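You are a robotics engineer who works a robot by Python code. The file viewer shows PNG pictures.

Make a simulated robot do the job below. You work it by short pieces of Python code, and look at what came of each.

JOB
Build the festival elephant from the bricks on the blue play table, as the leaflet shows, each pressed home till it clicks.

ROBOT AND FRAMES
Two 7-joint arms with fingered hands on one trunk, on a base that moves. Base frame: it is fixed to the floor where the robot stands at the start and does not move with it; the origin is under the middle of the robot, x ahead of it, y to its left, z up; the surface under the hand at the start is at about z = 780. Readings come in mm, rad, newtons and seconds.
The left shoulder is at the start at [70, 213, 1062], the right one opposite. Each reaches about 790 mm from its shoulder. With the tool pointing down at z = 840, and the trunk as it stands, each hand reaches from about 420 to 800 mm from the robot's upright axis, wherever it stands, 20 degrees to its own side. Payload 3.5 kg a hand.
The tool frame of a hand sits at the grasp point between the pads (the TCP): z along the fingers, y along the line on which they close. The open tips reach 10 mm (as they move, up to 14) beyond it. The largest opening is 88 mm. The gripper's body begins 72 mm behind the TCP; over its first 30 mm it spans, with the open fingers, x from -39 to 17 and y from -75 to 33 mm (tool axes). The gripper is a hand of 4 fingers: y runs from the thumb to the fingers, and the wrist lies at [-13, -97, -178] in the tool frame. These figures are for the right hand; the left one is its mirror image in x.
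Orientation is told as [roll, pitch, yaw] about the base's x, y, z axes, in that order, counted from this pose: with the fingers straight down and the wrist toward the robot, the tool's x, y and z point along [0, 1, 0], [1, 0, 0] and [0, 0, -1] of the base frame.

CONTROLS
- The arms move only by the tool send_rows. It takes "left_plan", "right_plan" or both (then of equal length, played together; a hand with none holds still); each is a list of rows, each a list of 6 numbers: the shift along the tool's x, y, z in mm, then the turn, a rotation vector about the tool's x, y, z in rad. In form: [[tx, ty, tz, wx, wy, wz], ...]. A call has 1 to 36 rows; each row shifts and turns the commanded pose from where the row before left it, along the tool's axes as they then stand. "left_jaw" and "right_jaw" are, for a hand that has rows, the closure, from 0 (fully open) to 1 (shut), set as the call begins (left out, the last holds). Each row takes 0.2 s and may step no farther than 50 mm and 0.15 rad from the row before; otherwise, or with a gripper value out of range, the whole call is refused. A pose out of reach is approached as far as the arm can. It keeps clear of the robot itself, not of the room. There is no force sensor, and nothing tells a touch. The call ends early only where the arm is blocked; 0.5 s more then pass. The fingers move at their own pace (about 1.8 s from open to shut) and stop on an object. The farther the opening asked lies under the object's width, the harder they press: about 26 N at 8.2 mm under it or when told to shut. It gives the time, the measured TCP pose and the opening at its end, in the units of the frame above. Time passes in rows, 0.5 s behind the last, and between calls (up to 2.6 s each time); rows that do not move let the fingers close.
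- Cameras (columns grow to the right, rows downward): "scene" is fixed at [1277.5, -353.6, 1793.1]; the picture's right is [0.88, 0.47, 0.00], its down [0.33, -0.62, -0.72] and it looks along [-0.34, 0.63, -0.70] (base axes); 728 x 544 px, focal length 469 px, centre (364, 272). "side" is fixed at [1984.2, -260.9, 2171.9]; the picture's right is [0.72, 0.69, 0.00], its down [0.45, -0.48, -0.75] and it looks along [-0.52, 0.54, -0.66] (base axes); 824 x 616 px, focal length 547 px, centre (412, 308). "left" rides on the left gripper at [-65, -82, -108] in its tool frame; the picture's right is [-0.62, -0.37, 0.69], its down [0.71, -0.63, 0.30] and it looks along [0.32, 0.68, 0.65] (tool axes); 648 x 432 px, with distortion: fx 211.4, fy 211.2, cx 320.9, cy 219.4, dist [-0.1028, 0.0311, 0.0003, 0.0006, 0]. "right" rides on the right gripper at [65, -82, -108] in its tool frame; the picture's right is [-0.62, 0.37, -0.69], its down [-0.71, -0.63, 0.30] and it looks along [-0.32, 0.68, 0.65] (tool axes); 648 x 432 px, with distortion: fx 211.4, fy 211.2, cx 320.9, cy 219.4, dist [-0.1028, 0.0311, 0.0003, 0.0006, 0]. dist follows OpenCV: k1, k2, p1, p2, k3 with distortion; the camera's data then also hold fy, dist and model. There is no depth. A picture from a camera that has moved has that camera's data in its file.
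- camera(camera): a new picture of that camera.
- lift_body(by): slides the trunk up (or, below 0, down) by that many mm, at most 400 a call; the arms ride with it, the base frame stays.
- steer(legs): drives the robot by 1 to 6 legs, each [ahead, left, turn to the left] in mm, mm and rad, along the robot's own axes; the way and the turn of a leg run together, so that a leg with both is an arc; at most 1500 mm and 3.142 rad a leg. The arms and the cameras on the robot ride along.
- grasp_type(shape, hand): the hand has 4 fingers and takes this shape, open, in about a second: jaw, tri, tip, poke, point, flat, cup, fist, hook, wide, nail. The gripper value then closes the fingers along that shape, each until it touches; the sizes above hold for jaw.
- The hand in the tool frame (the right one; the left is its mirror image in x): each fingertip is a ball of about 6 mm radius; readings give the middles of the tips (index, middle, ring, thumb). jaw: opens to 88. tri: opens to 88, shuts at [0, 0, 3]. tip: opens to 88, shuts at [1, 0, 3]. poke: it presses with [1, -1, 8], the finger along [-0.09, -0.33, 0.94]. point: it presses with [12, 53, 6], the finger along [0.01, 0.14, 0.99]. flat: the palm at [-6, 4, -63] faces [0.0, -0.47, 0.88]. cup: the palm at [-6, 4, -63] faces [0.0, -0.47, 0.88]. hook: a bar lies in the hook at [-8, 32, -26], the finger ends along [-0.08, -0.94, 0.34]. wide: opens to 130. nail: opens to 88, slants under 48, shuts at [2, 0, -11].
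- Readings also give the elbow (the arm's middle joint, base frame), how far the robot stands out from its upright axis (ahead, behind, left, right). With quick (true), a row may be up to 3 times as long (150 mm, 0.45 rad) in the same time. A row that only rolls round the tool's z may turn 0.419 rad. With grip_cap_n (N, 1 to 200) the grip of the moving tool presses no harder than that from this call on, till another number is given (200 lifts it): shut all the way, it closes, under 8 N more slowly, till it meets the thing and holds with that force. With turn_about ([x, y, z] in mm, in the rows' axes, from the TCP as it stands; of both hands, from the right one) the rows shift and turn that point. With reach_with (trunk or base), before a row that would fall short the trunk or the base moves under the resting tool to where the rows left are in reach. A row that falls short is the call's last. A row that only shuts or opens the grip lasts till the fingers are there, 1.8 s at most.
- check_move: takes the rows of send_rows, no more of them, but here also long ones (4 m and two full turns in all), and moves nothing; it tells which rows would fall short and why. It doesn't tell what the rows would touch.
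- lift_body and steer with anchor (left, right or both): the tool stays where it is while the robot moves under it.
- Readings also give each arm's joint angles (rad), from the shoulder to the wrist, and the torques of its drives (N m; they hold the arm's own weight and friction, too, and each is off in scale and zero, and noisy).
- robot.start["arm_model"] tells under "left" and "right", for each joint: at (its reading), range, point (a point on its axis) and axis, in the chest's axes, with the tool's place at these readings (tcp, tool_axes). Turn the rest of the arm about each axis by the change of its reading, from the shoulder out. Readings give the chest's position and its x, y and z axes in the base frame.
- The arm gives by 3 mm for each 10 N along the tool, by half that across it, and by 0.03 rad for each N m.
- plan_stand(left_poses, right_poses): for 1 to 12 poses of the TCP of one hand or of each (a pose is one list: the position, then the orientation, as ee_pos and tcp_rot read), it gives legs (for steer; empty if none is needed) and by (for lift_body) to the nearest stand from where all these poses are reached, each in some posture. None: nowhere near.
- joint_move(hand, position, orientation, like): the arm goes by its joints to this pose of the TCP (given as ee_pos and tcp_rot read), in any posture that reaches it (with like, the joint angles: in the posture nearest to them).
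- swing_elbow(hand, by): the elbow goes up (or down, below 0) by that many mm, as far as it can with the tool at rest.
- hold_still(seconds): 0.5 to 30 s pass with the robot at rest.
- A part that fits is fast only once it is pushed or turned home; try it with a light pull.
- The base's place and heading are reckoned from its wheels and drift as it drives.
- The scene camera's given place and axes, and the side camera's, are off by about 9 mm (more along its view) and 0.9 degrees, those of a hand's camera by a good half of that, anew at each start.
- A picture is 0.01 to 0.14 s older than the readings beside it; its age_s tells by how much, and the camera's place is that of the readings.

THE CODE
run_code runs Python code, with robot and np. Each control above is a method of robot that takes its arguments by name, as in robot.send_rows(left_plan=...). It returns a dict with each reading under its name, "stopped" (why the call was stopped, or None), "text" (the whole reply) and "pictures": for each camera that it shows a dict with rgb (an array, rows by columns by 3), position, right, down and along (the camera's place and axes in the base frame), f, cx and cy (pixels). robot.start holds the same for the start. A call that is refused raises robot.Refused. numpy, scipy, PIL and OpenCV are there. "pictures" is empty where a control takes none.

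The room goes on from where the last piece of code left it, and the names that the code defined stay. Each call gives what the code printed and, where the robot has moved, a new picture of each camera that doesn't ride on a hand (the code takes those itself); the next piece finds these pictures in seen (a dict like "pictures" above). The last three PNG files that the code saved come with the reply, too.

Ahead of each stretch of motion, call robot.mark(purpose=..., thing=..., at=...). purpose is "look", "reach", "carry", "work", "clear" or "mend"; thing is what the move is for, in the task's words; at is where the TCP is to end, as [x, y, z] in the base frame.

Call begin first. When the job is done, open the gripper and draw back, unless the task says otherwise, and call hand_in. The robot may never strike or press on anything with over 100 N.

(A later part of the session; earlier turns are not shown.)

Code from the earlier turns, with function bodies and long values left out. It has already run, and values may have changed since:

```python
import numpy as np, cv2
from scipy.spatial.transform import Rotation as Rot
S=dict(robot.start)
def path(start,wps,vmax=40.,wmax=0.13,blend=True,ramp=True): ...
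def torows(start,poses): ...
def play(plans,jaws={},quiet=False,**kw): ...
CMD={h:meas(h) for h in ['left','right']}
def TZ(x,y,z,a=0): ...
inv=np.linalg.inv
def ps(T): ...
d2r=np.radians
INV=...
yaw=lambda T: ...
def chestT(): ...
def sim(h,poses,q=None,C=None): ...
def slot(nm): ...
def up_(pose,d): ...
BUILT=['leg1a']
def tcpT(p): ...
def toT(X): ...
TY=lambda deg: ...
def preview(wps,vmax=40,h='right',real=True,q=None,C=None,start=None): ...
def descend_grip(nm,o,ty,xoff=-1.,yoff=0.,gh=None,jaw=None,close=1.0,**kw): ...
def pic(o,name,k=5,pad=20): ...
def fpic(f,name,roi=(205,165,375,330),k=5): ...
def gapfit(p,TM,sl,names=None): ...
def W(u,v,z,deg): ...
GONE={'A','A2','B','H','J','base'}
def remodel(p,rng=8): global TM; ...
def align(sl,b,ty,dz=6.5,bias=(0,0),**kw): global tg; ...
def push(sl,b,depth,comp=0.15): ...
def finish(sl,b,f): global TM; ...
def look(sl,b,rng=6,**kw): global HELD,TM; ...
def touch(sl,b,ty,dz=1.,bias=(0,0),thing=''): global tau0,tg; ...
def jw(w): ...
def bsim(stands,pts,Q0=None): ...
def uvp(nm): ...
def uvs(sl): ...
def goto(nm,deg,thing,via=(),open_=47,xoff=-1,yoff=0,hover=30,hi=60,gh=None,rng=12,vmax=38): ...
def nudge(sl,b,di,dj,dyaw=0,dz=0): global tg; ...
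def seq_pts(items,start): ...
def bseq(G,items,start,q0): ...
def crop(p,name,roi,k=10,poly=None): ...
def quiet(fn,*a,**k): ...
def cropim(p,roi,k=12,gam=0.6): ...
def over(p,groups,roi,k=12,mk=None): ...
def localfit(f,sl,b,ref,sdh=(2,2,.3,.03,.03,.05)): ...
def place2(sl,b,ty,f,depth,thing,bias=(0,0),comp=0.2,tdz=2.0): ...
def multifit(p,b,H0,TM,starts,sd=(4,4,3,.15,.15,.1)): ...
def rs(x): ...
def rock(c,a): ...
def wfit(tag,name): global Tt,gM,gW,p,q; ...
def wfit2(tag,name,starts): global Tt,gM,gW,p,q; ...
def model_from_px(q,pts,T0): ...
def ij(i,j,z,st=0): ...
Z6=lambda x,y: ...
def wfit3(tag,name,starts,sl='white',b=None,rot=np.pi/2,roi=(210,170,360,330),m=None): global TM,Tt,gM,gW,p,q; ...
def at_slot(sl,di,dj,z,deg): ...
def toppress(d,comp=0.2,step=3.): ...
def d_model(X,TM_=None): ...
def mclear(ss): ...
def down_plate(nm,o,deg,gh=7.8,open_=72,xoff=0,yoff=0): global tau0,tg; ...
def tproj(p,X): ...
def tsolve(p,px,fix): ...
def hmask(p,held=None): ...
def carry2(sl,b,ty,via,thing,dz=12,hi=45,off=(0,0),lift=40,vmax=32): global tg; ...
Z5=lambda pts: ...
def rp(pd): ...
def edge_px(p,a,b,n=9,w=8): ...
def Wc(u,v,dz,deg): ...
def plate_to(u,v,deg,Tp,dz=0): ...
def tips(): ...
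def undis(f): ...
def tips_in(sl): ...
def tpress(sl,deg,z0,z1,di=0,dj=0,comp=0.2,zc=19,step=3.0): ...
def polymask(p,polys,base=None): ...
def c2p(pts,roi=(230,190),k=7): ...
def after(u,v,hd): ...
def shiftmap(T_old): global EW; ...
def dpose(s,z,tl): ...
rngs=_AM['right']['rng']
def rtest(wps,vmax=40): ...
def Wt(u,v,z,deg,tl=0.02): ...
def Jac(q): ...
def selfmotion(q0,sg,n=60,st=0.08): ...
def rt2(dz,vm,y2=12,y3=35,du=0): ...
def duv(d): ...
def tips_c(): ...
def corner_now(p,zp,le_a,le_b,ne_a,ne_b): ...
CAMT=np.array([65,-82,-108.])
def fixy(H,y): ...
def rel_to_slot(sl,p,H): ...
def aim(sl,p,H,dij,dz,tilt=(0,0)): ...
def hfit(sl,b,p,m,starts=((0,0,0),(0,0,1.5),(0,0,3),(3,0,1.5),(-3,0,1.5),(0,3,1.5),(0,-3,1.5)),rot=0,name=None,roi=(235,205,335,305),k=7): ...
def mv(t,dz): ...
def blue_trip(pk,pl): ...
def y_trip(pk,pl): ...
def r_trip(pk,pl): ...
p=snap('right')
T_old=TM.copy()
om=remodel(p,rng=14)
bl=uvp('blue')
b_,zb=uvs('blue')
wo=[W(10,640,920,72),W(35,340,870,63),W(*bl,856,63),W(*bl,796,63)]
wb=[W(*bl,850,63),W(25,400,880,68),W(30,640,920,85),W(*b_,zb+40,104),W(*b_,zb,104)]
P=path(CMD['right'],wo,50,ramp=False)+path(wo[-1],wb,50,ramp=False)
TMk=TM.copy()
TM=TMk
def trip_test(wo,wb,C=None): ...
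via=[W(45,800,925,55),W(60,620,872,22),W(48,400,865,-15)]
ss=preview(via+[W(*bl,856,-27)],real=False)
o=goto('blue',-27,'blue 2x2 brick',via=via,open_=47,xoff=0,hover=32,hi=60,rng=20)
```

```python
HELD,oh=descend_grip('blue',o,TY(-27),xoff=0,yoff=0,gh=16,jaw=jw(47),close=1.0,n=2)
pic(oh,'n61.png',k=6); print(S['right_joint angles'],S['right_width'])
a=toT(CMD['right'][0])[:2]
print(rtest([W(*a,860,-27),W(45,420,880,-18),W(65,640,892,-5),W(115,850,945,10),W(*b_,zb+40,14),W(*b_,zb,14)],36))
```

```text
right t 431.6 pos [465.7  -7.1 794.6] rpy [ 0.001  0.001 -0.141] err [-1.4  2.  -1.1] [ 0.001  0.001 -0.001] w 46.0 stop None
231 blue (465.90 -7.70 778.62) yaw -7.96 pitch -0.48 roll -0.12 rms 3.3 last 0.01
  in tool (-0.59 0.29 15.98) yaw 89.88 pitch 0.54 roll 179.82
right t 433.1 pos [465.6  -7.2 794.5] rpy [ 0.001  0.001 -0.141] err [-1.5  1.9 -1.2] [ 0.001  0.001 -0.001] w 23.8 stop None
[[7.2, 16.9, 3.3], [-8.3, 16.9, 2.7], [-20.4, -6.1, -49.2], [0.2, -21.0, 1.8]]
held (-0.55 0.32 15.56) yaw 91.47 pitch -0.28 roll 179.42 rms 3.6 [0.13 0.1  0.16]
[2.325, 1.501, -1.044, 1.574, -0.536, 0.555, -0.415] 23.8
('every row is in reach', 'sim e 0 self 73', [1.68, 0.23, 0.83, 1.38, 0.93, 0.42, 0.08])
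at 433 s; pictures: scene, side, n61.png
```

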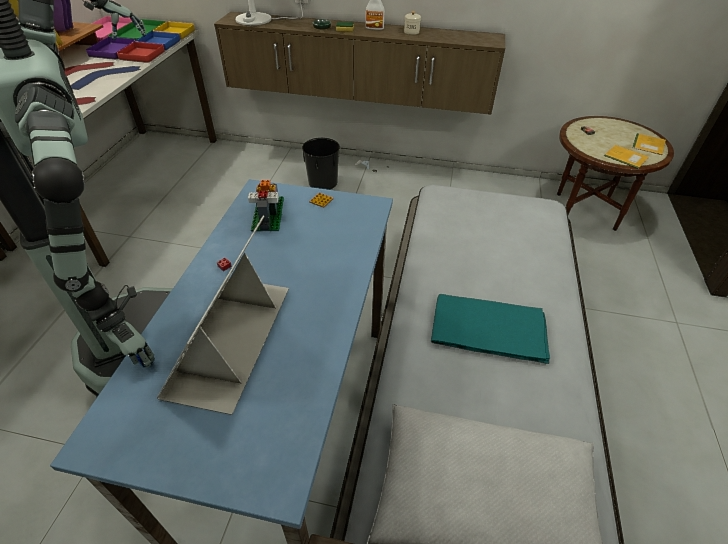

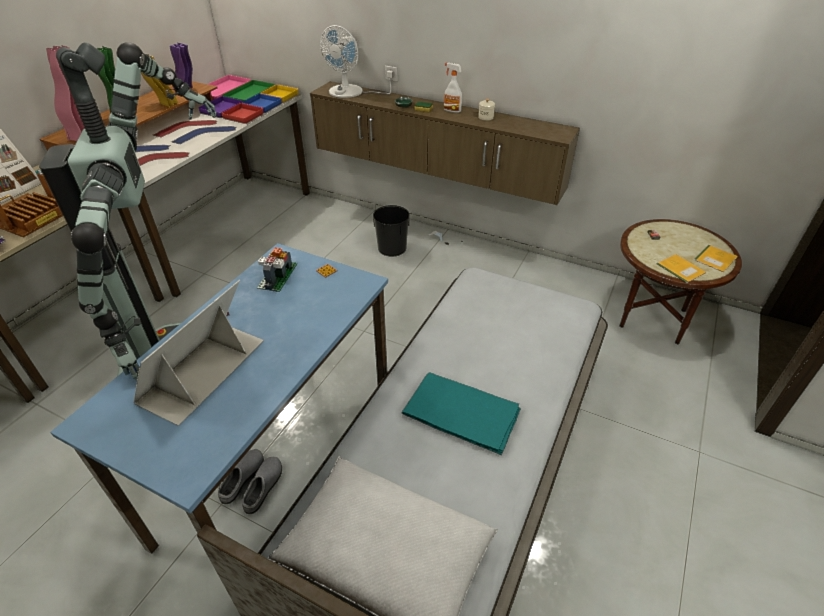

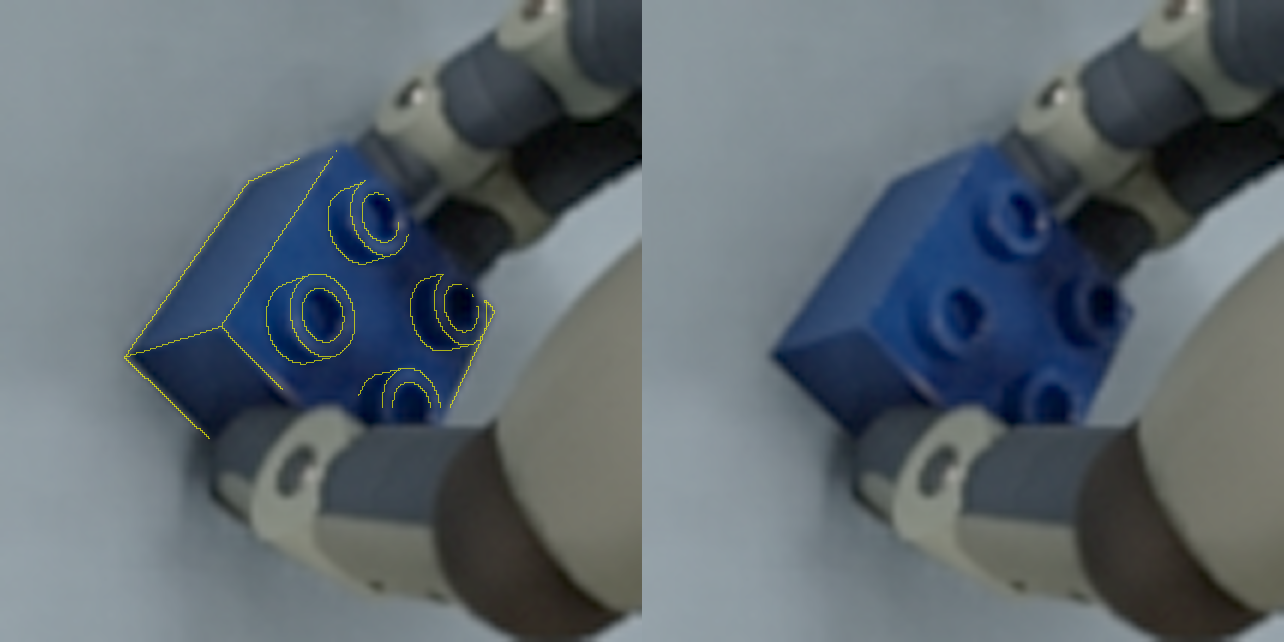

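```python
GONE.add('blue'); bH=INV['blue'][0]
f=carry2('blue',bH,TY(14),[W(45,420,880,-18),W(65,640,892,-5),W(112,850,948,10)],'blue 2x2 brick',dz=12,hi=42,lift=62,vmax=36)
fpic(f,'n62_over.png',roi=(215,165,375,330),k=4)
```

```text
rows 23 e 0 leaf 46 self 75 q [1.71 0.25 0.84 1.42 0.93 0.42 0.06] q4max 2.36 worst leaf (46, 0) lowest arm z 950
every row is in reach
right t 439.0 pos [318.2 668.6 914.5] rpy [0.011 0.    0.606] err [-1.1 -1.5 -0.5] [0.003 0.005 0.003] w 20.5 stop None
[1.773, 0.215, 0.742, 1.468, 0.88, 0.377, 0.138] 20.5
model (340.33 641.17 780.50) yaw -56.87 pitch 0.19 roll -0.29 [0.03 0.03 0.04] rms 4.6 last 0.02
held (0.05 0.77 16.32) yaw 90.04 pitch -0.01 roll 179.28 [0.18 0.06 0.16]
brick vs slot: di -4.12 dj -3.37 dz 10.13 yaw 1.55 tilt i 0.28 j -0.29
at 439 s; pictures: scene, side, n62_over.png
```

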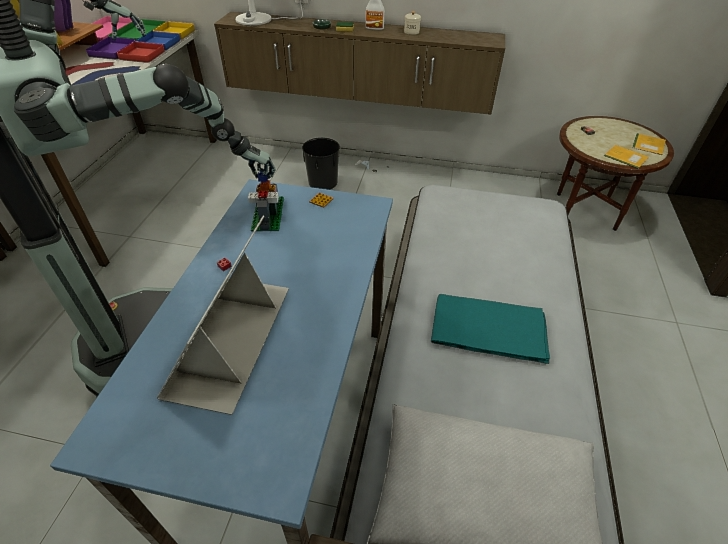

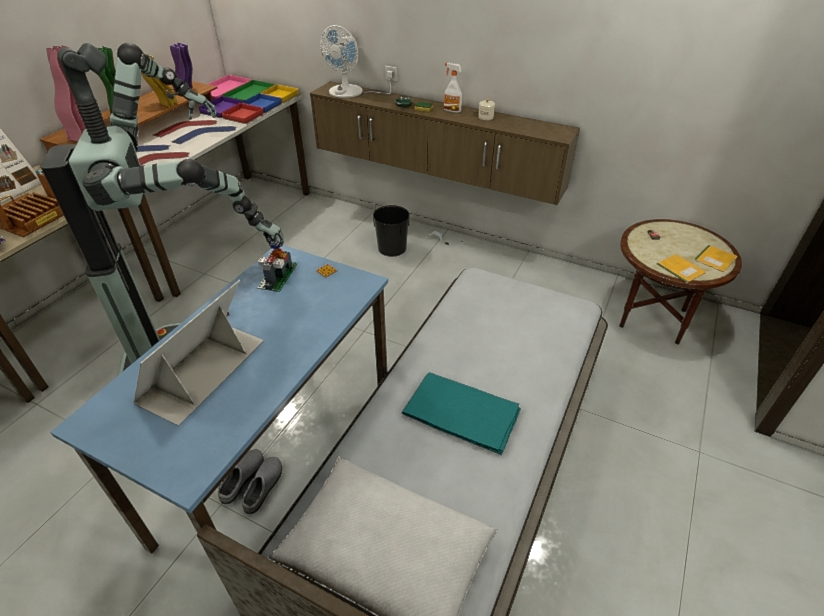

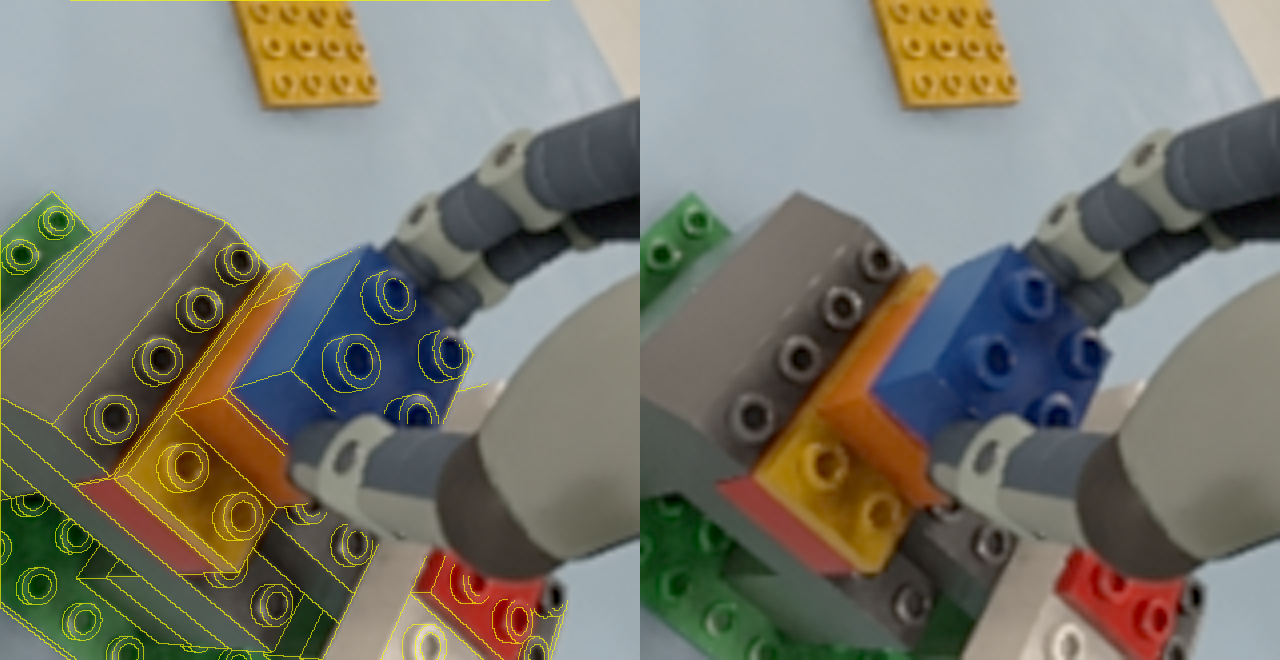

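```python
print(S['right_fingertips'])
HELD=fixy(HELD,0.3)
f=align('blue',bH,TY(14),dz=7,sdh=(0.6,0.6,0.3,0.02,0.02,0.03))
D=f['D']
if np.hypot(D[0,3],D[1,3])<2.0:
    f=touch('blue',bH,TY(14),dz=2.0,thing='blue 2x2 brick')
fpic(f,'n63.png',roi=(245,195,365,310),k=5)
```

```text
[[6.8, 17.0, 4.2], [-6.1, 17.5, 2.2], [-21.2, -3.4, -55.3], [1.5, -21.0, 2.2]]
right t 440.1 pos [323.1 668.8 911.7] rpy [ 0.005 -0.003  0.582] err [-0.7  1.8  1.1] [-0.002 -0.009  0.003] w 20.5 stop None
model (340.42 642.83 781.82) yaw -56.93 pitch 0.03 roll -0.09 [0.03 0.02 0.03] rms 4.8 last 0.01
held (0.44 0.19 15.86) yaw 90.28 pitch -0.36 roll 179.51 [0.16 0.06 0.14]
brick vs slot: di -0.18 dj -0.28 dz 6.60 yaw -0.00 tilt i -0.10 j -0.23
right t 441.0 pos [322.1 668.6 907.6] rpy [ 0.009 -0.003  0.582] err [-1.3 -0.2  0.5] [ 0.004  0.002 -0.   ] w 20.5 stop None
force in tool [-1.6 -1.3 -5.2]
model (338.93 642.83 781.22) yaw -56.92 pitch 0.21 roll -0.18 [0.03 0.02 0.03] rms 4.8 last 0.01
held (0.47 0.14 15.71) yaw 92.30 pitch -0.70 roll 179.25 [0.11 0.06 0.07]
brick vs slot: di -0.20 dj -0.19 dz 3.14 yaw -2.03 tilt i -0.38 j -0.42
at 441 s; pictures: scene, side, n63.png
```

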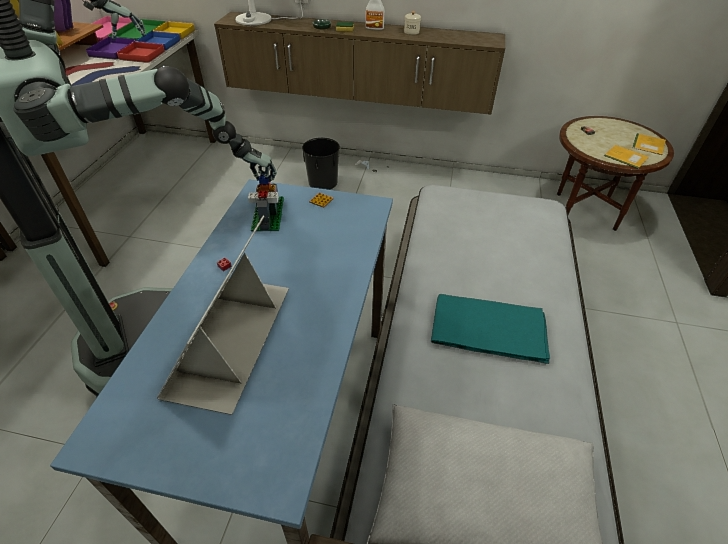

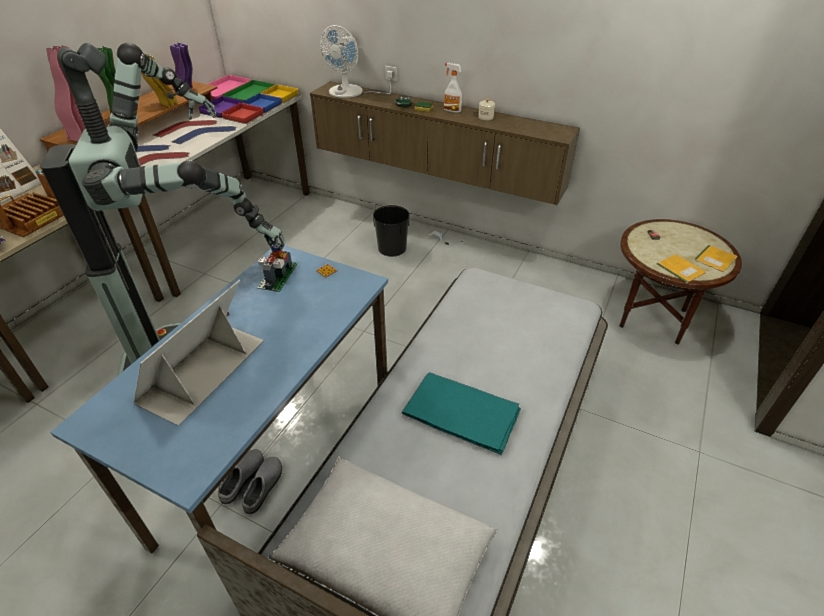

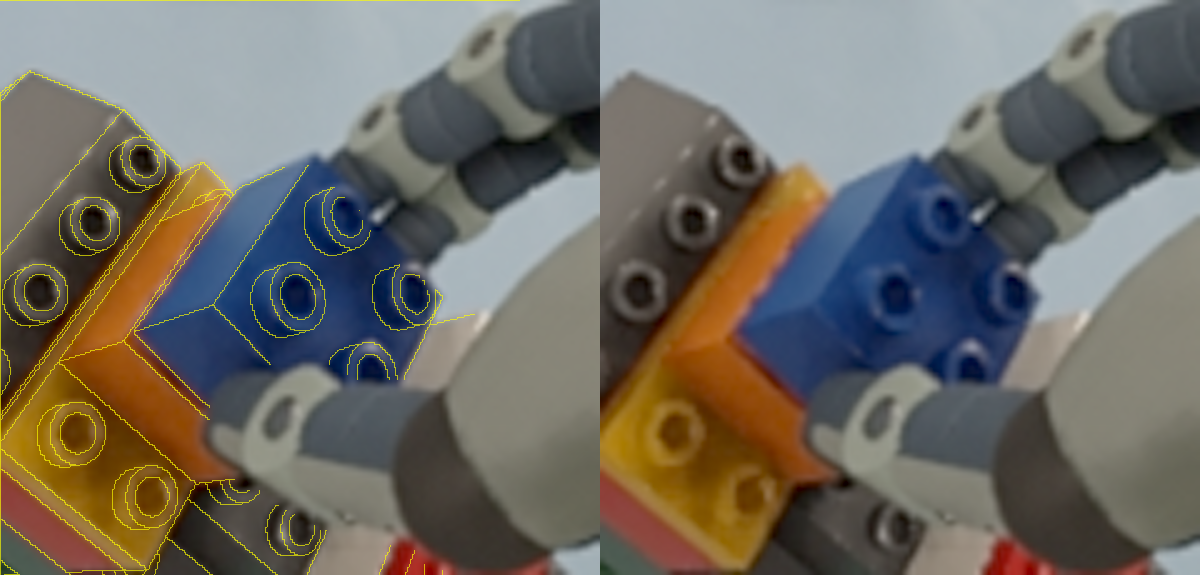

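```python
f=nudge('blue',bH,0.2,0.2,dyaw=1.8,dz=0.5)
D=f['D']
if np.hypot(D[0,3],D[1,3])<0.75 and D[2,3]<3.9:
    f=push('blue',bH,9.5,comp=0.2)
    f=finish('blue',bH,f)
print(BUILT[-3:],S['right_width'])
fpic(f,'n64.png',roi=(215,165,375,330),k=4)
```

```text
right t 441.5 pos [322.4 668.4 907.7] rpy [ 0.005 -0.004  0.611] err [-1.3 -0.3  0.1] [ 0.001 -0.001 -0.002] w 20.3 stop None
force in tool [ 1.2  1.5 -0.2]
model (339.22 642.49 781.41) yaw -56.80 pitch 0.04 roll -0.17 [0.03 0.02 0.03] rms 5.3 last 0.01
held (1.50 0.28 15.75) yaw 98.50 pitch -0.34 roll 179.16 [0.1  0.06 0.07]
brick vs slot: di -0.95 dj 0.08 dz 3.11 yaw -6.69 tilt i -0.05 j -0.54
['yel24', 'redpl', 'orange'] 20.3
at 442 s; pictures: scene, side, n64.png
```

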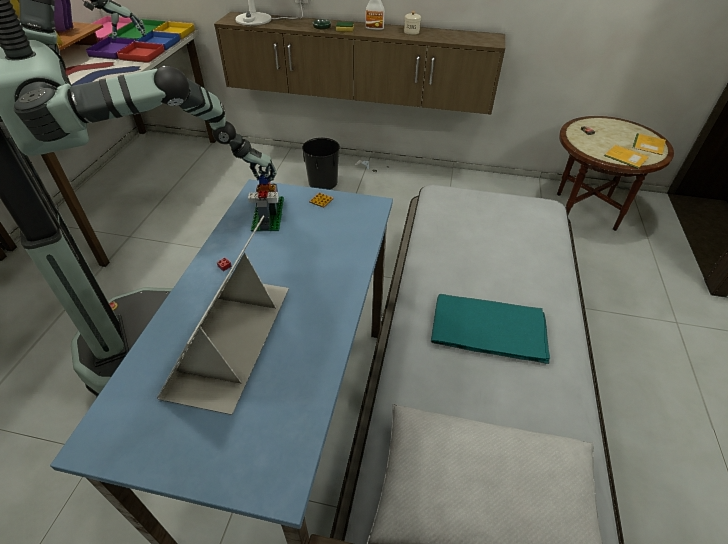

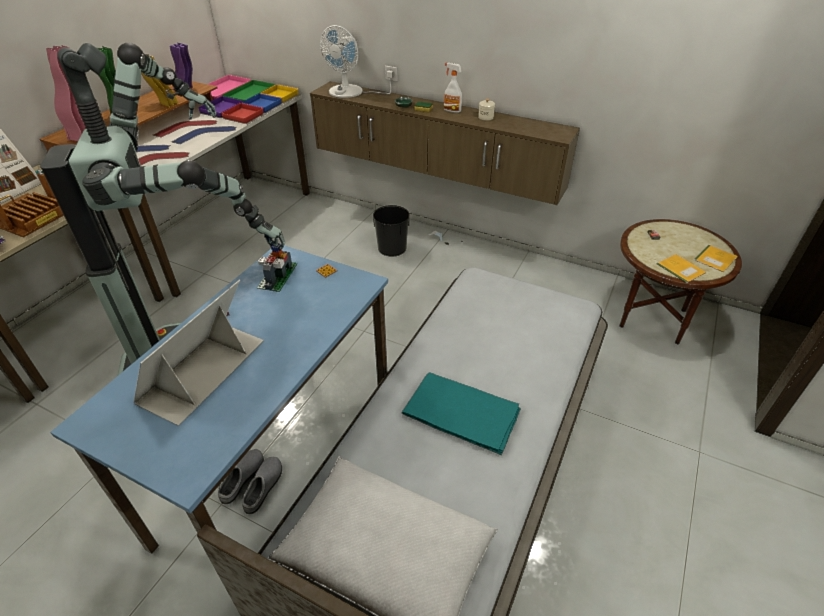

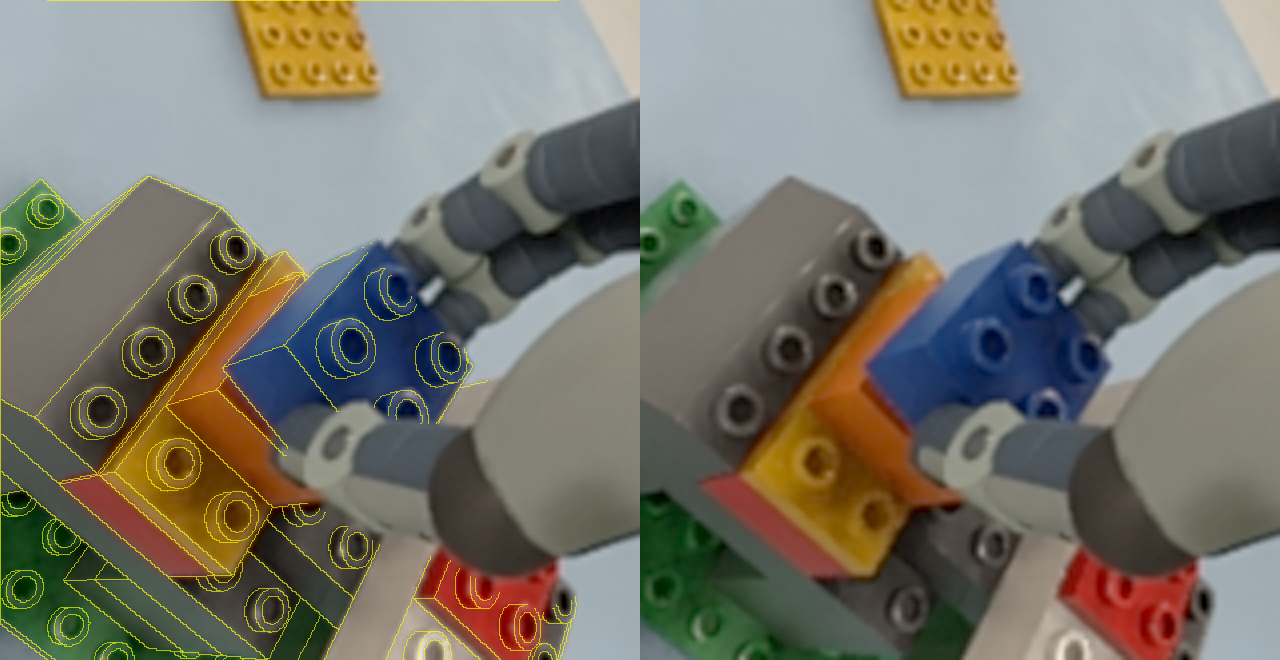

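```python
print(S['right_fingertips'])
f=look('blue',bH,rng=3,sdh=(3,3,0.3,0.05,0.05,0.15))
fpic(f,'n65.png',roi=(245,195,365,310),k=5)
```

```text
[[6.3, 17.8, 4.6], [-7.1, 16.3, 3.1], [-21.2, -3.4, -55.3], [4.6, -19.8, 2.0]]
model (339.22 642.49 781.42) yaw -56.80 pitch 0.04 roll -0.17 [0.03 0.02 0.03] rms 5.4 last 0.01
held (1.42 0.44 15.89) yaw 98.52 pitch -0.24 roll 179.15 [0.17 0.06 0.14]
brick vs slot: di -0.88 dj 0.25 dz 2.96 yaw -6.70 tilt i 0.06 j -0.56
at 442 s; pictures: n65.png
```

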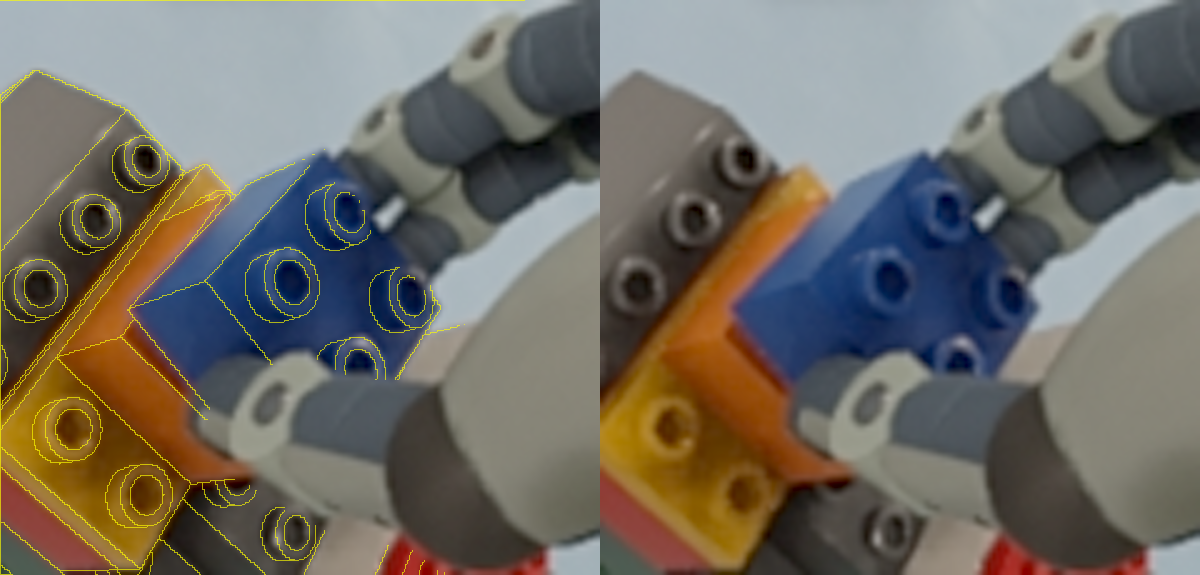

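```python
def fixdz(sl,p,H,dz):
    H=H.copy(); A=inv(TM@slot(sl))@tcpT(p); d=H[:3,3]-CAMT
    z0=(A@H)[2,3]; H[:3,3]+=d*(dz-z0)/(A[:3,:3]@d)[2]; return H
HELD=fixdz('blue',f['p'],HELD,4.15); print(ps(HELD))
a=aim('blue',f['p'],HELD,(0,0),5.8)
c=CMD['right']
play({'right':[up_(c,1.5),((c[0]+a[0])/2+[0,0,1],Rot.from_rotvec(Rot.from_matrix(a[1]@c[1].T).as_rotvec()/2).as_matrix()@c[1]),a]})
print(S['right_fingertips'])
f=look('blue',bH,rng=2,sdh=(3,3,0.05,0.03,0.03,0.15))
rel_to_slot('blue',f['p'],HELD)
fpic(f,'n66.png',roi=(245,195,365,310),k=5)
```

```text
(2.03 -0.35 14.69) yaw 98.52 pitch -0.24 roll 179.15
vs slot [-1.46 -0.57  4.15] rot [ 0.09 -0.56 -6.7 ]
right t 442.7 pos [325.2 666.  909.6] rpy [0.014 0.002 0.727] err [-0.1 -1.9  0.4] [-0.003  0.002 -0.003] w 20.0 stop None
[[6.9, 17.5, 4.2], [-9.4, 17.3, 3.8], [-21.2, -3.4, -55.3], [-1.5, -19.4, 1.3]]
model (341.53 640.54 782.70) yaw -57.24 pitch 0.05 roll -0.19 [0.03 0.02 0.03] rms 5.1 last 0.10
held (-0.12 -1.02 14.71) yaw 90.23 pitch -2.12 roll -178.88 [0.09 0.07 0.05]
brick vs slot: di 1.35 dj -1.39 dz 4.74 yaw 8.69 tilt i -2.31 j 1.51
vs slot [ 1.35 -1.39  4.74] rot [-2.19  1.68  8.65]
at 443 s; pictures: scene, side, n66.png
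```

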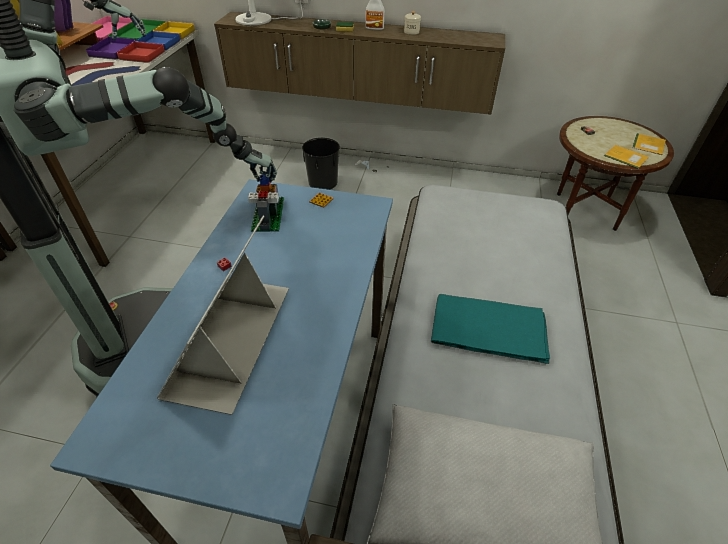

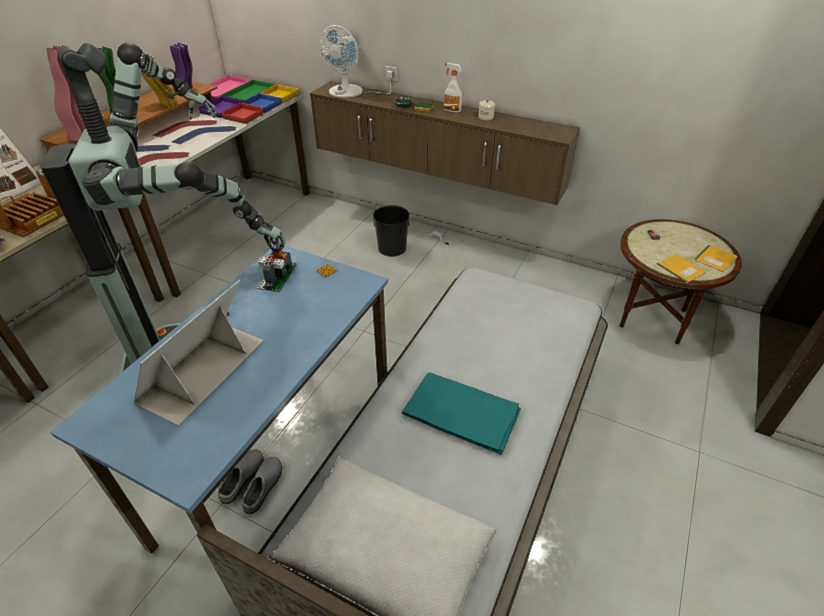

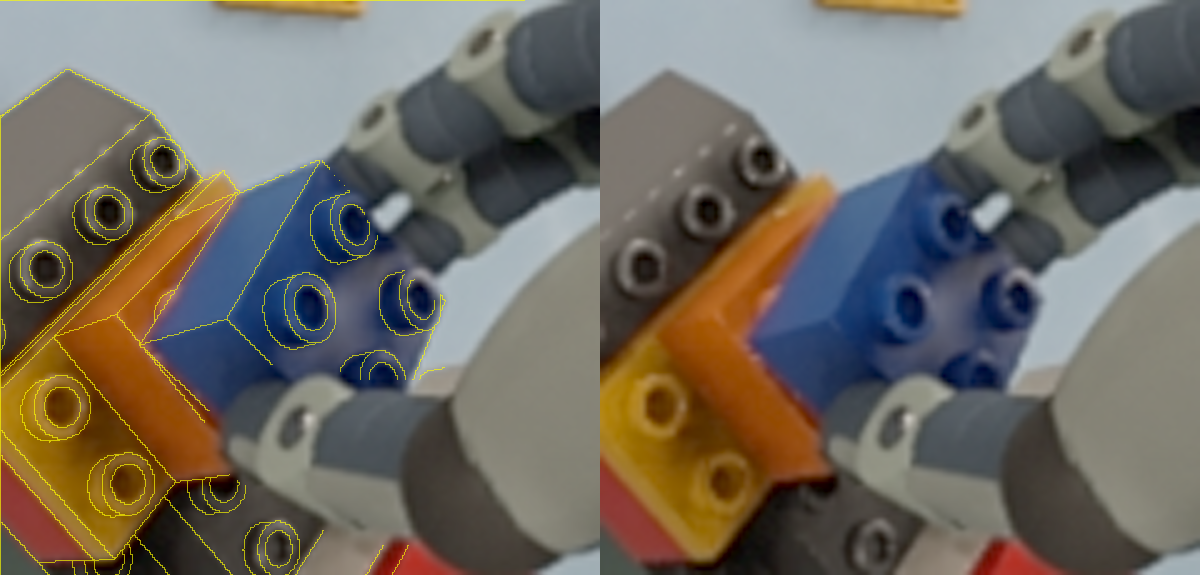

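```python
H1=HELD.copy(); H1[:3,:3]=Rot.from_euler('ZYX',[90.3,-0.8,180],degrees=True).as_matrix(); H1[0,3]=0.2
a=aim('blue',f['p'],H1,(0,0),6.8)
c=CMD['right']
def midp(c,a,t,dz=0): return (c[0]+(a[0]-c[0])*t+[0,0,dz],Rot.from_rotvec(Rot.from_matrix(a[1]@c[1].T).as_rotvec()*t).as_matrix()@c[1])
play({'right':[up_(c,1.8),midp(c,a,0.5,1),a,a]},{'right':1.0},grip_cap_n=15)
print(S['right_fingertips'])
f=look('blue',bH,rng=2,sdh=(3,3,0.05,0.03,0.03,0.15))
rel_to_slot('blue',f['p'],HELD)
fpic(f,'n67.png',roi=(245,195,365,310),k=5)
```

```text
vs slot [ 1.02 -1.44  4.74] rot [-0.79  0.67  8.6 ]
right t 443.9 pos [325.4 668.7 909.8] rpy [ 0.004 -0.012  0.576] err [-0.3 -0.8 -1.5] [ 0.001  0.003 -0.004] w 21.5 stop None
[[7.9, 16.4, 4.6], [-7.2, 16.7, 4.4], [-21.2, -3.4, -55.3], [-1.4, -21.3, 1.8]]
model (340.93 641.32 781.26) yaw -57.14 pitch 0.17 roll -0.22 [0.03 0.02 0.03] rms 4.8 last 0.01
held (0.23 -1.35 14.77) yaw 88.91 pitch -1.74 roll -178.87 [0.09 0.06 0.05]
brick vs slot: di -0.44 dj 0.19 dz 6.25 yaw 1.24 tilt i -0.85 j 1.16
vs slot [-0.44  0.19  6.25] rot [-0.84  1.17  1.23]
at 444 s; pictures: scene, side, n67.png
```

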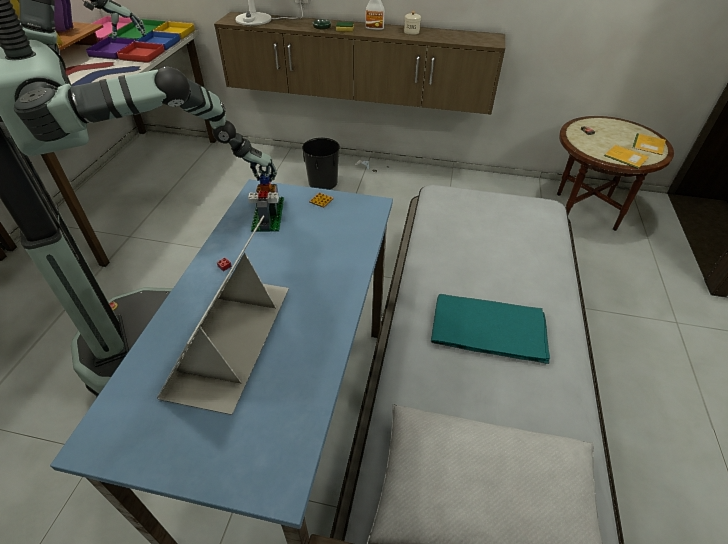

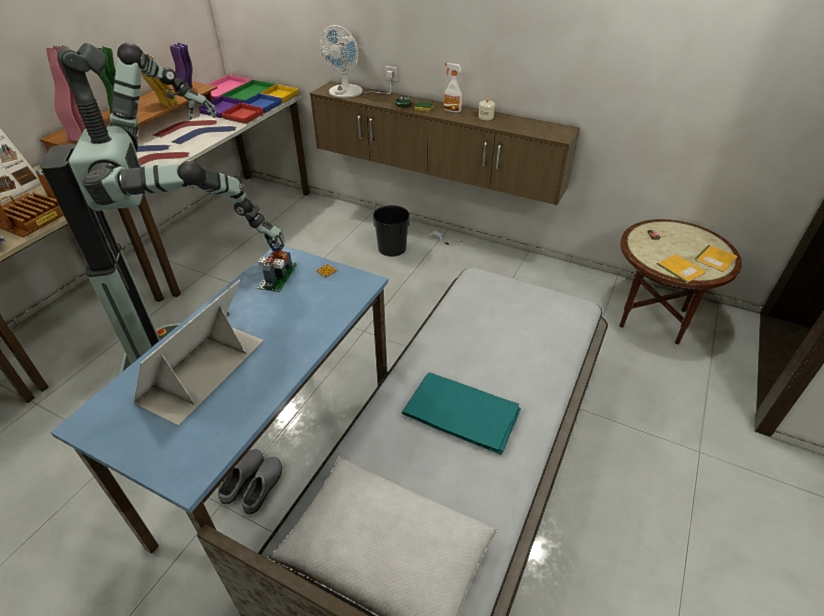

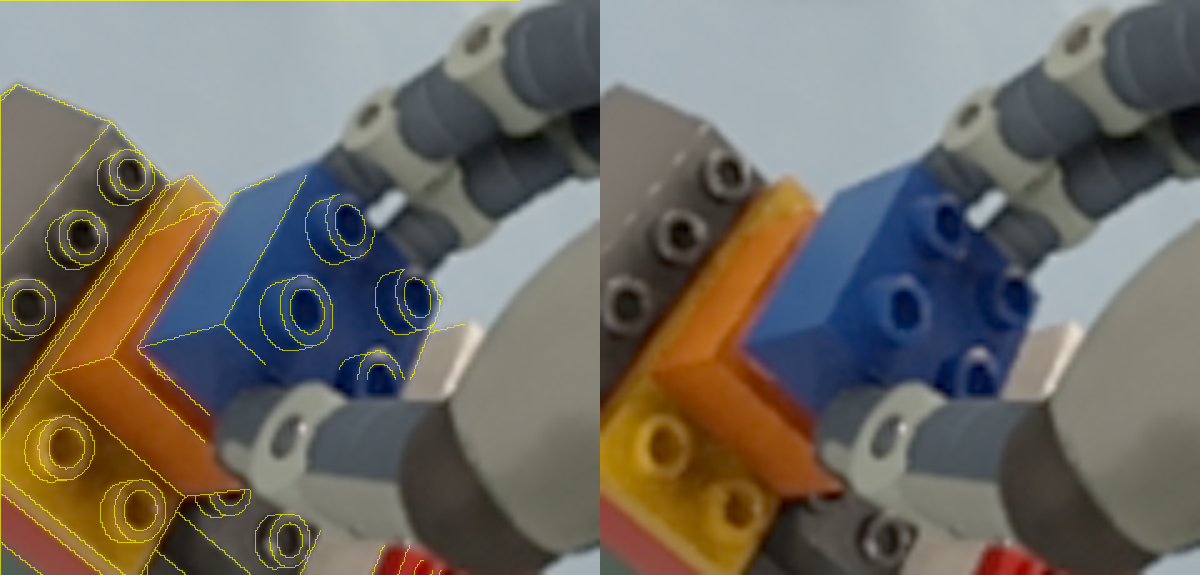

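```python
f=touch('blue',bH,TY(14),dz=1.6,thing='blue 2x2 brick')
print(S['right_fingertips'])
fpic(f,'n68.png',roi=(245,195,365,310),k=5)
```

```text
right t 444.8 pos [325.9 667.  908. ] rpy [-0.018 -0.022  0.559] err [ 0.7 -1.3  2.8] [-0.004 -0.002  0.004] w 22.4 stop None
force in tool [-1.9 -2.7 -7.6]
model (342.39 639.79 782.35) yaw -57.22 pitch -0.07 roll -0.16 [0.03 0.02 0.03] rms 5.1 last 0.00
held (0.26 -1.42 14.69) yaw 89.31 pitch -1.80 roll -178.70 [0.11 0.06 0.07]
brick vs slot: di -0.09 dj -0.53 dz 3.54 yaw -0.10 tilt i -0.40 j 0.32
[[8.2, 17.6, 2.8], [-7.2, 16.7, 4.4], [-21.2, -3.4, -55.3], [0.8, -20.8, 2.2]]
at 445 s; pictures: scene, side, n68.png
```

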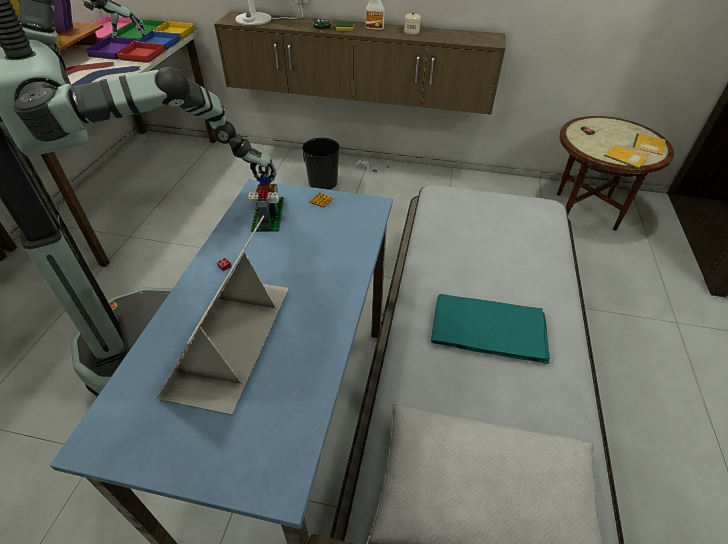

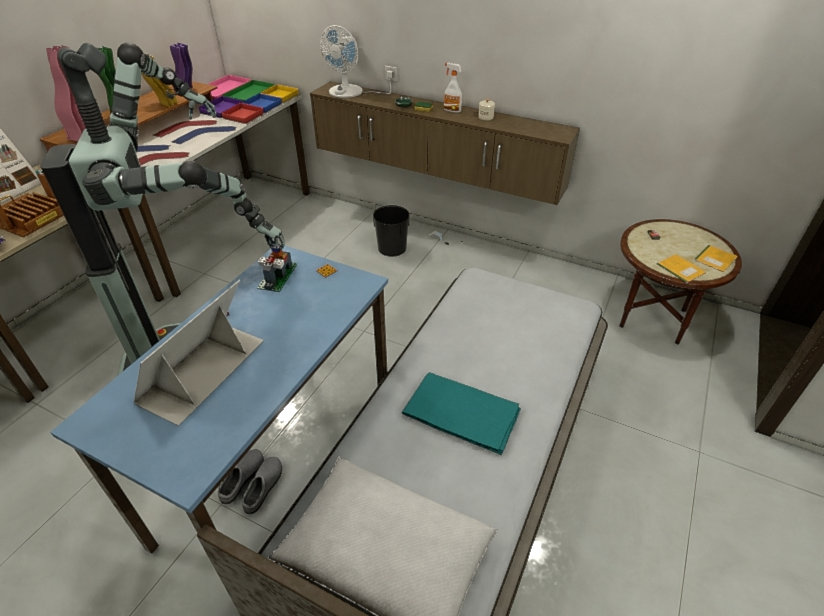

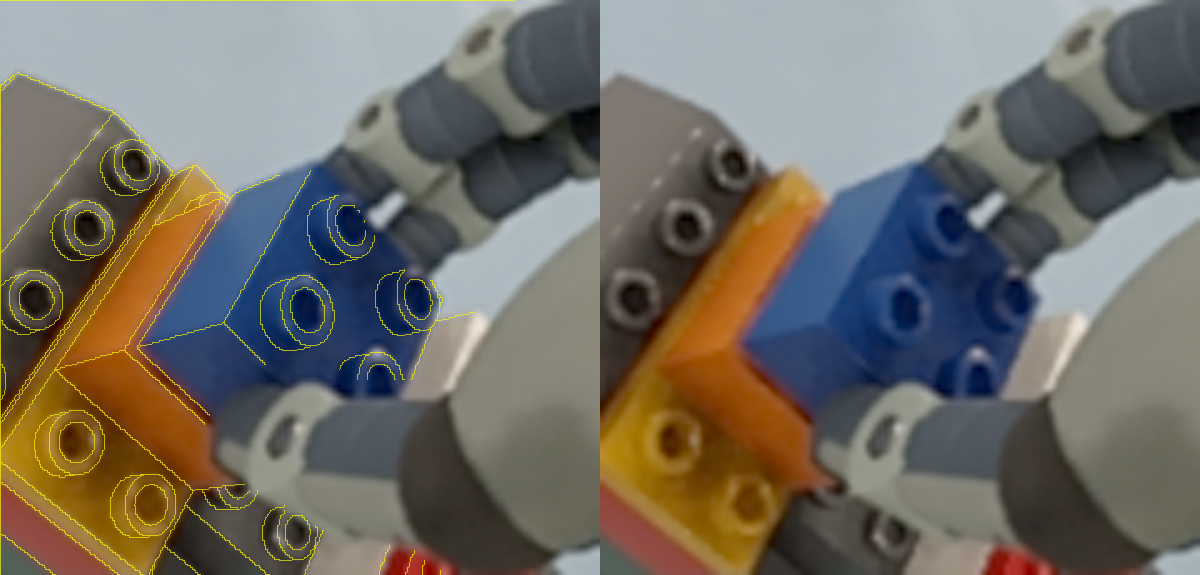

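```python
f=push('blue',bH,9.5,comp=0.13)
f=finish('blue',bH,f)
print(BUILT[-3:],S['right_width'])
fpic(f,'n69.png',roi=(215,165,375,330),k=4)
```

```text
right t 445.6 pos [325.8 668.7 902.1] rpy [-0.013 -0.028  0.557] err [1.8 1.1 8.1] [ 0.004 -0.004  0.002] w 23.9 stop None
force in tool [ -5.4  -3.8 -26.1]
model (342.42 641.48 781.20) yaw -57.22 pitch 0.07 roll -0.14 [0.03 0.02 0.03] rms 5.1 last 0.09
held (-0.77 -0.51 14.41) yaw 88.95 pitch -2.13 roll -179.36 [0.33 0.06 0.25]
brick vs slot: di 0.53 dj 0.39 dz -0.96 yaw 0.16 tilt i -0.40 j -0.21
gap of blue: -0.29 mm, tilt -0.35 0.24
right t 446.7 pos [326.7 668.  908.1] rpy [-0.018 -0.019  0.56 ] err [ 1.5 -0.3  2. ] [-0.005  0.001  0.005] w 23.6 stop None
model (341.95 642.48 785.20) yaw -57.40 pitch 0.98 roll -0.11 [0.03 0.02 0.03] rms 5.0 last 0.02
held (-0.39 -0.14 16.24) yaw 89.30 pitch -1.51 roll -178.18 [0.34 0.06 0.26]
brick vs slot: di 0.75 dj 0.85 dz -1.25 yaw 0.15 tilt i -0.32 j -0.21
plate lifted by 4.5
gap of blue: -0.27 mm, tilt -0.60 0.23
built 18
['redpl', 'orange', 'blue'] 23.6
at 447 s; pictures: scene, side, n69.png
```

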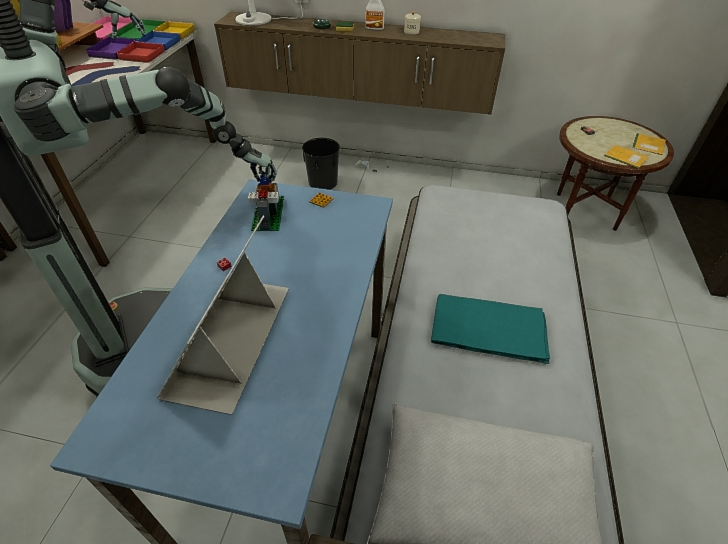

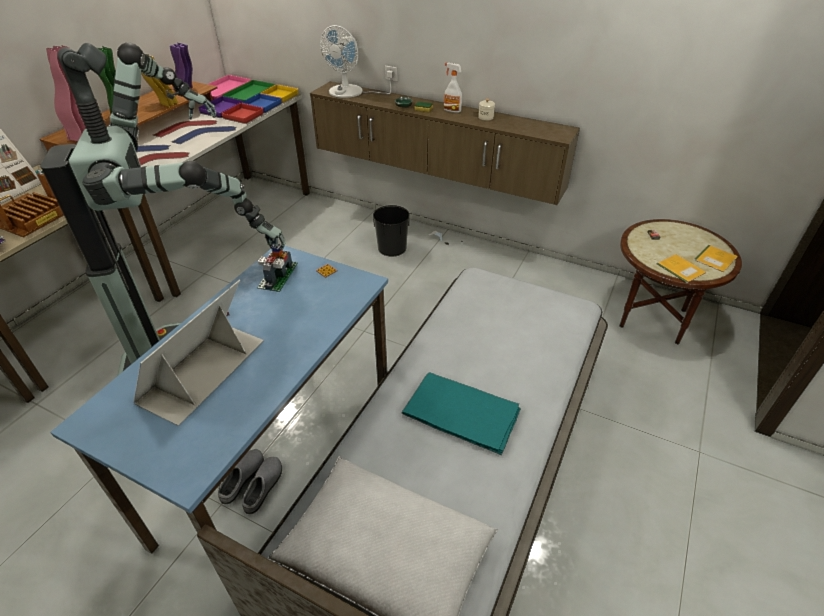

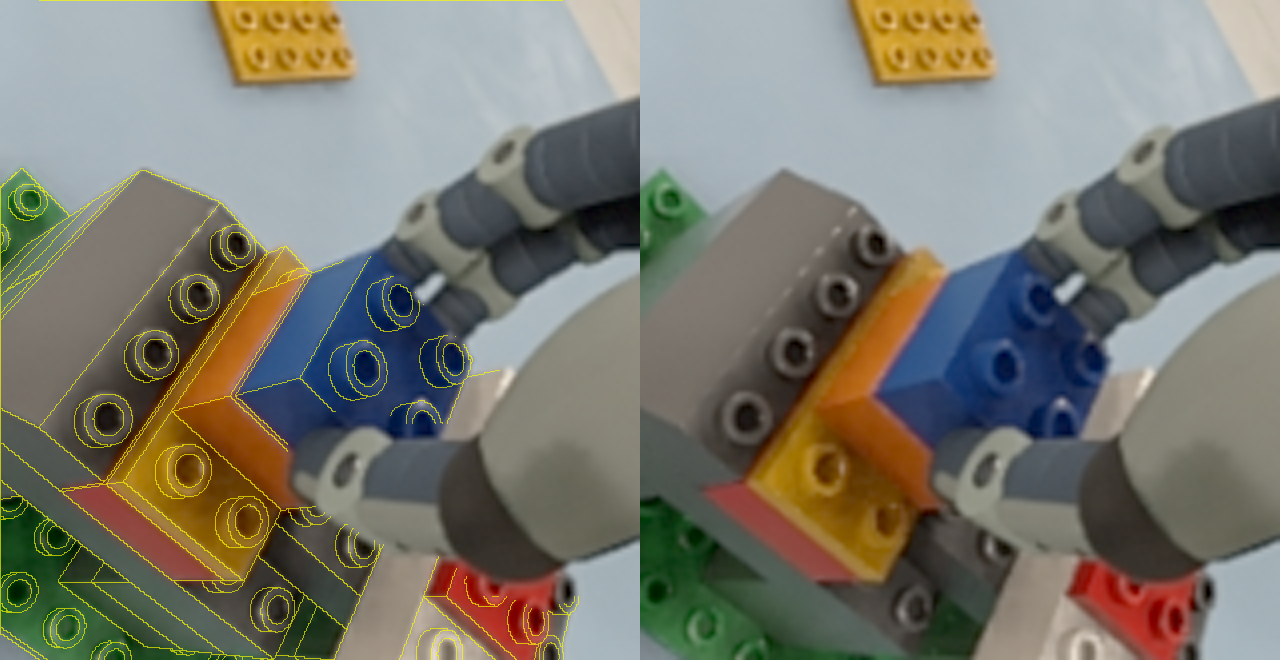

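```python
y4=uvp('yel44'); r2=uvp('red22'); b_,zy=uvs('yel44'); _,zr=uvs('red22'); print(y4,r2,b_,toT(TM[:3,3]))
def seq(pl): return [(200,1150,940,5),(*y4,850,-18),(*y4,789,-18),(260,1076,789,-5),(100,1078,789,15),(22,1098,787,48),(60,1060,850,48),(*b_,zy+30,pl),(*b_,zy-8,pl),(*b_,zy+30,pl),(100,760,900,70),(*r2,850,57),(*r2,796,57),(*r2,850,57),(110,800,940,75),(*b_,zr+40,104),(*b_,zr,104)]
G=np.array([(u,v,d2r(h),1270) for u in (-420,-390,-360,-330) for v in range(780,961,30) for h in range(25,61,5)],float)
G=G[np.hypot(G[:,0]-45,G[:,1]-1065)>340]
q0=np.array(S['right_joint angles'])
for pl in (14,104):
    sc,inf,Q=bsim(G,seq(pl),q0)
    print(pl)
    for i in np.argsort(-sc)[:8]: print('  ',G[i,:2],round(np.degrees(G[i,2])),sc[i].round(2),inf[i].round(2),Q[i].round(2))
```

```text
[ 310.63562898 1042.84452551] [104.44157613 647.1796194 ] [144.87213555 955.39446954] [152.1887561  924.65317705 780.        ]
14
   [-390.  960.] 40 0.34 [ 0.   33.85 69.3   0.34] [ 2.07  0.57 -0.47  1.72 -0.85 -0.33 -1.57]
   [-390.  930.] 45 0.3 [ 0.   33.85 73.58  0.3 ] [ 2.15  0.68 -0.44  1.78 -0.71 -0.33 -1.62]
   [-390.  960.] 45 0.28 [ 0.   33.85 75.31  0.28] [ 2.06  0.59 -0.63  1.75 -0.99 -0.29 -1.57]
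   [-420.  930.] 50 0.28 [ 0.   33.85 91.12  0.28] [ 2.17  0.78 -0.54  1.68 -0.77 -0.39 -1.59]
   [-390.  900.] 50 0.27 [ 0.   33.85 78.51  0.27] [ 2.24  0.79 -0.44  1.82 -0.59 -0.32 -1.66]
   [-360.  960.] 35 0.26 [ 0.   33.85 53.35  0.26] [ 2.09  0.5  -0.35  1.82 -0.74 -0.29 -1.62]
   [-420.  960.] 45 0.25 [ 0.   33.85 86.86  0.25] [ 2.08  0.69 -0.53  1.63 -0.87 -0.4  -1.55]
   [-420.  900.] 55 0.25 [ 0.   33.85 95.92  0.25] [ 2.26  0.86 -0.57  1.72 -0.69 -0.38 -1.62]
104
   [-330.  870.] 45 0.28 [ 0.   33.85 50.54  0.28] [ 2.04  0.33 -0.49  1.96 -0.94 -0.03 -1.49]
   [-330.  960.] 30 0.27 [ 0.   33.85 38.54  0.27] [ 1.98  0.19 -0.48  1.85 -1.02 -0.14 -1.51]
   [-330.  900.] 40 0.27 [ 0.   33.85 46.32  0.27] [ 2.    0.24 -0.52  1.93 -1.02 -0.04 -1.48]
   [-360.  870.] 50 0.26 [ 0.   33.85 67.03  0.26] [ 2.04  0.44 -0.6   1.88 -1.   -0.09 -1.48]
   [-330.  930.] 35 0.26 [ 0.   33.85 42.34  0.26] [ 1.98  0.19 -0.53  1.89 -1.05 -0.08 -1.49]
   [-360.  840.] 55 0.24 [ 0.   33.85 72.25  0.24] [ 2.09  0.53 -0.58  1.91 -0.91 -0.08 -1.48]
   [-330.  930.] 30 0.23 [ 0.   33.85 35.22  0.23] [ 2.02  0.22 -0.33  1.84 -0.85 -0.16 -1.49]
   [-360.  900.] 45 0.23 [ 0.   33.85 62.15  0.23] [ 1.99  0.35 -0.62  1.85 -1.08 -0.09 -1.46]
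at 447 s; pictures: none, as the robot has not moved
```

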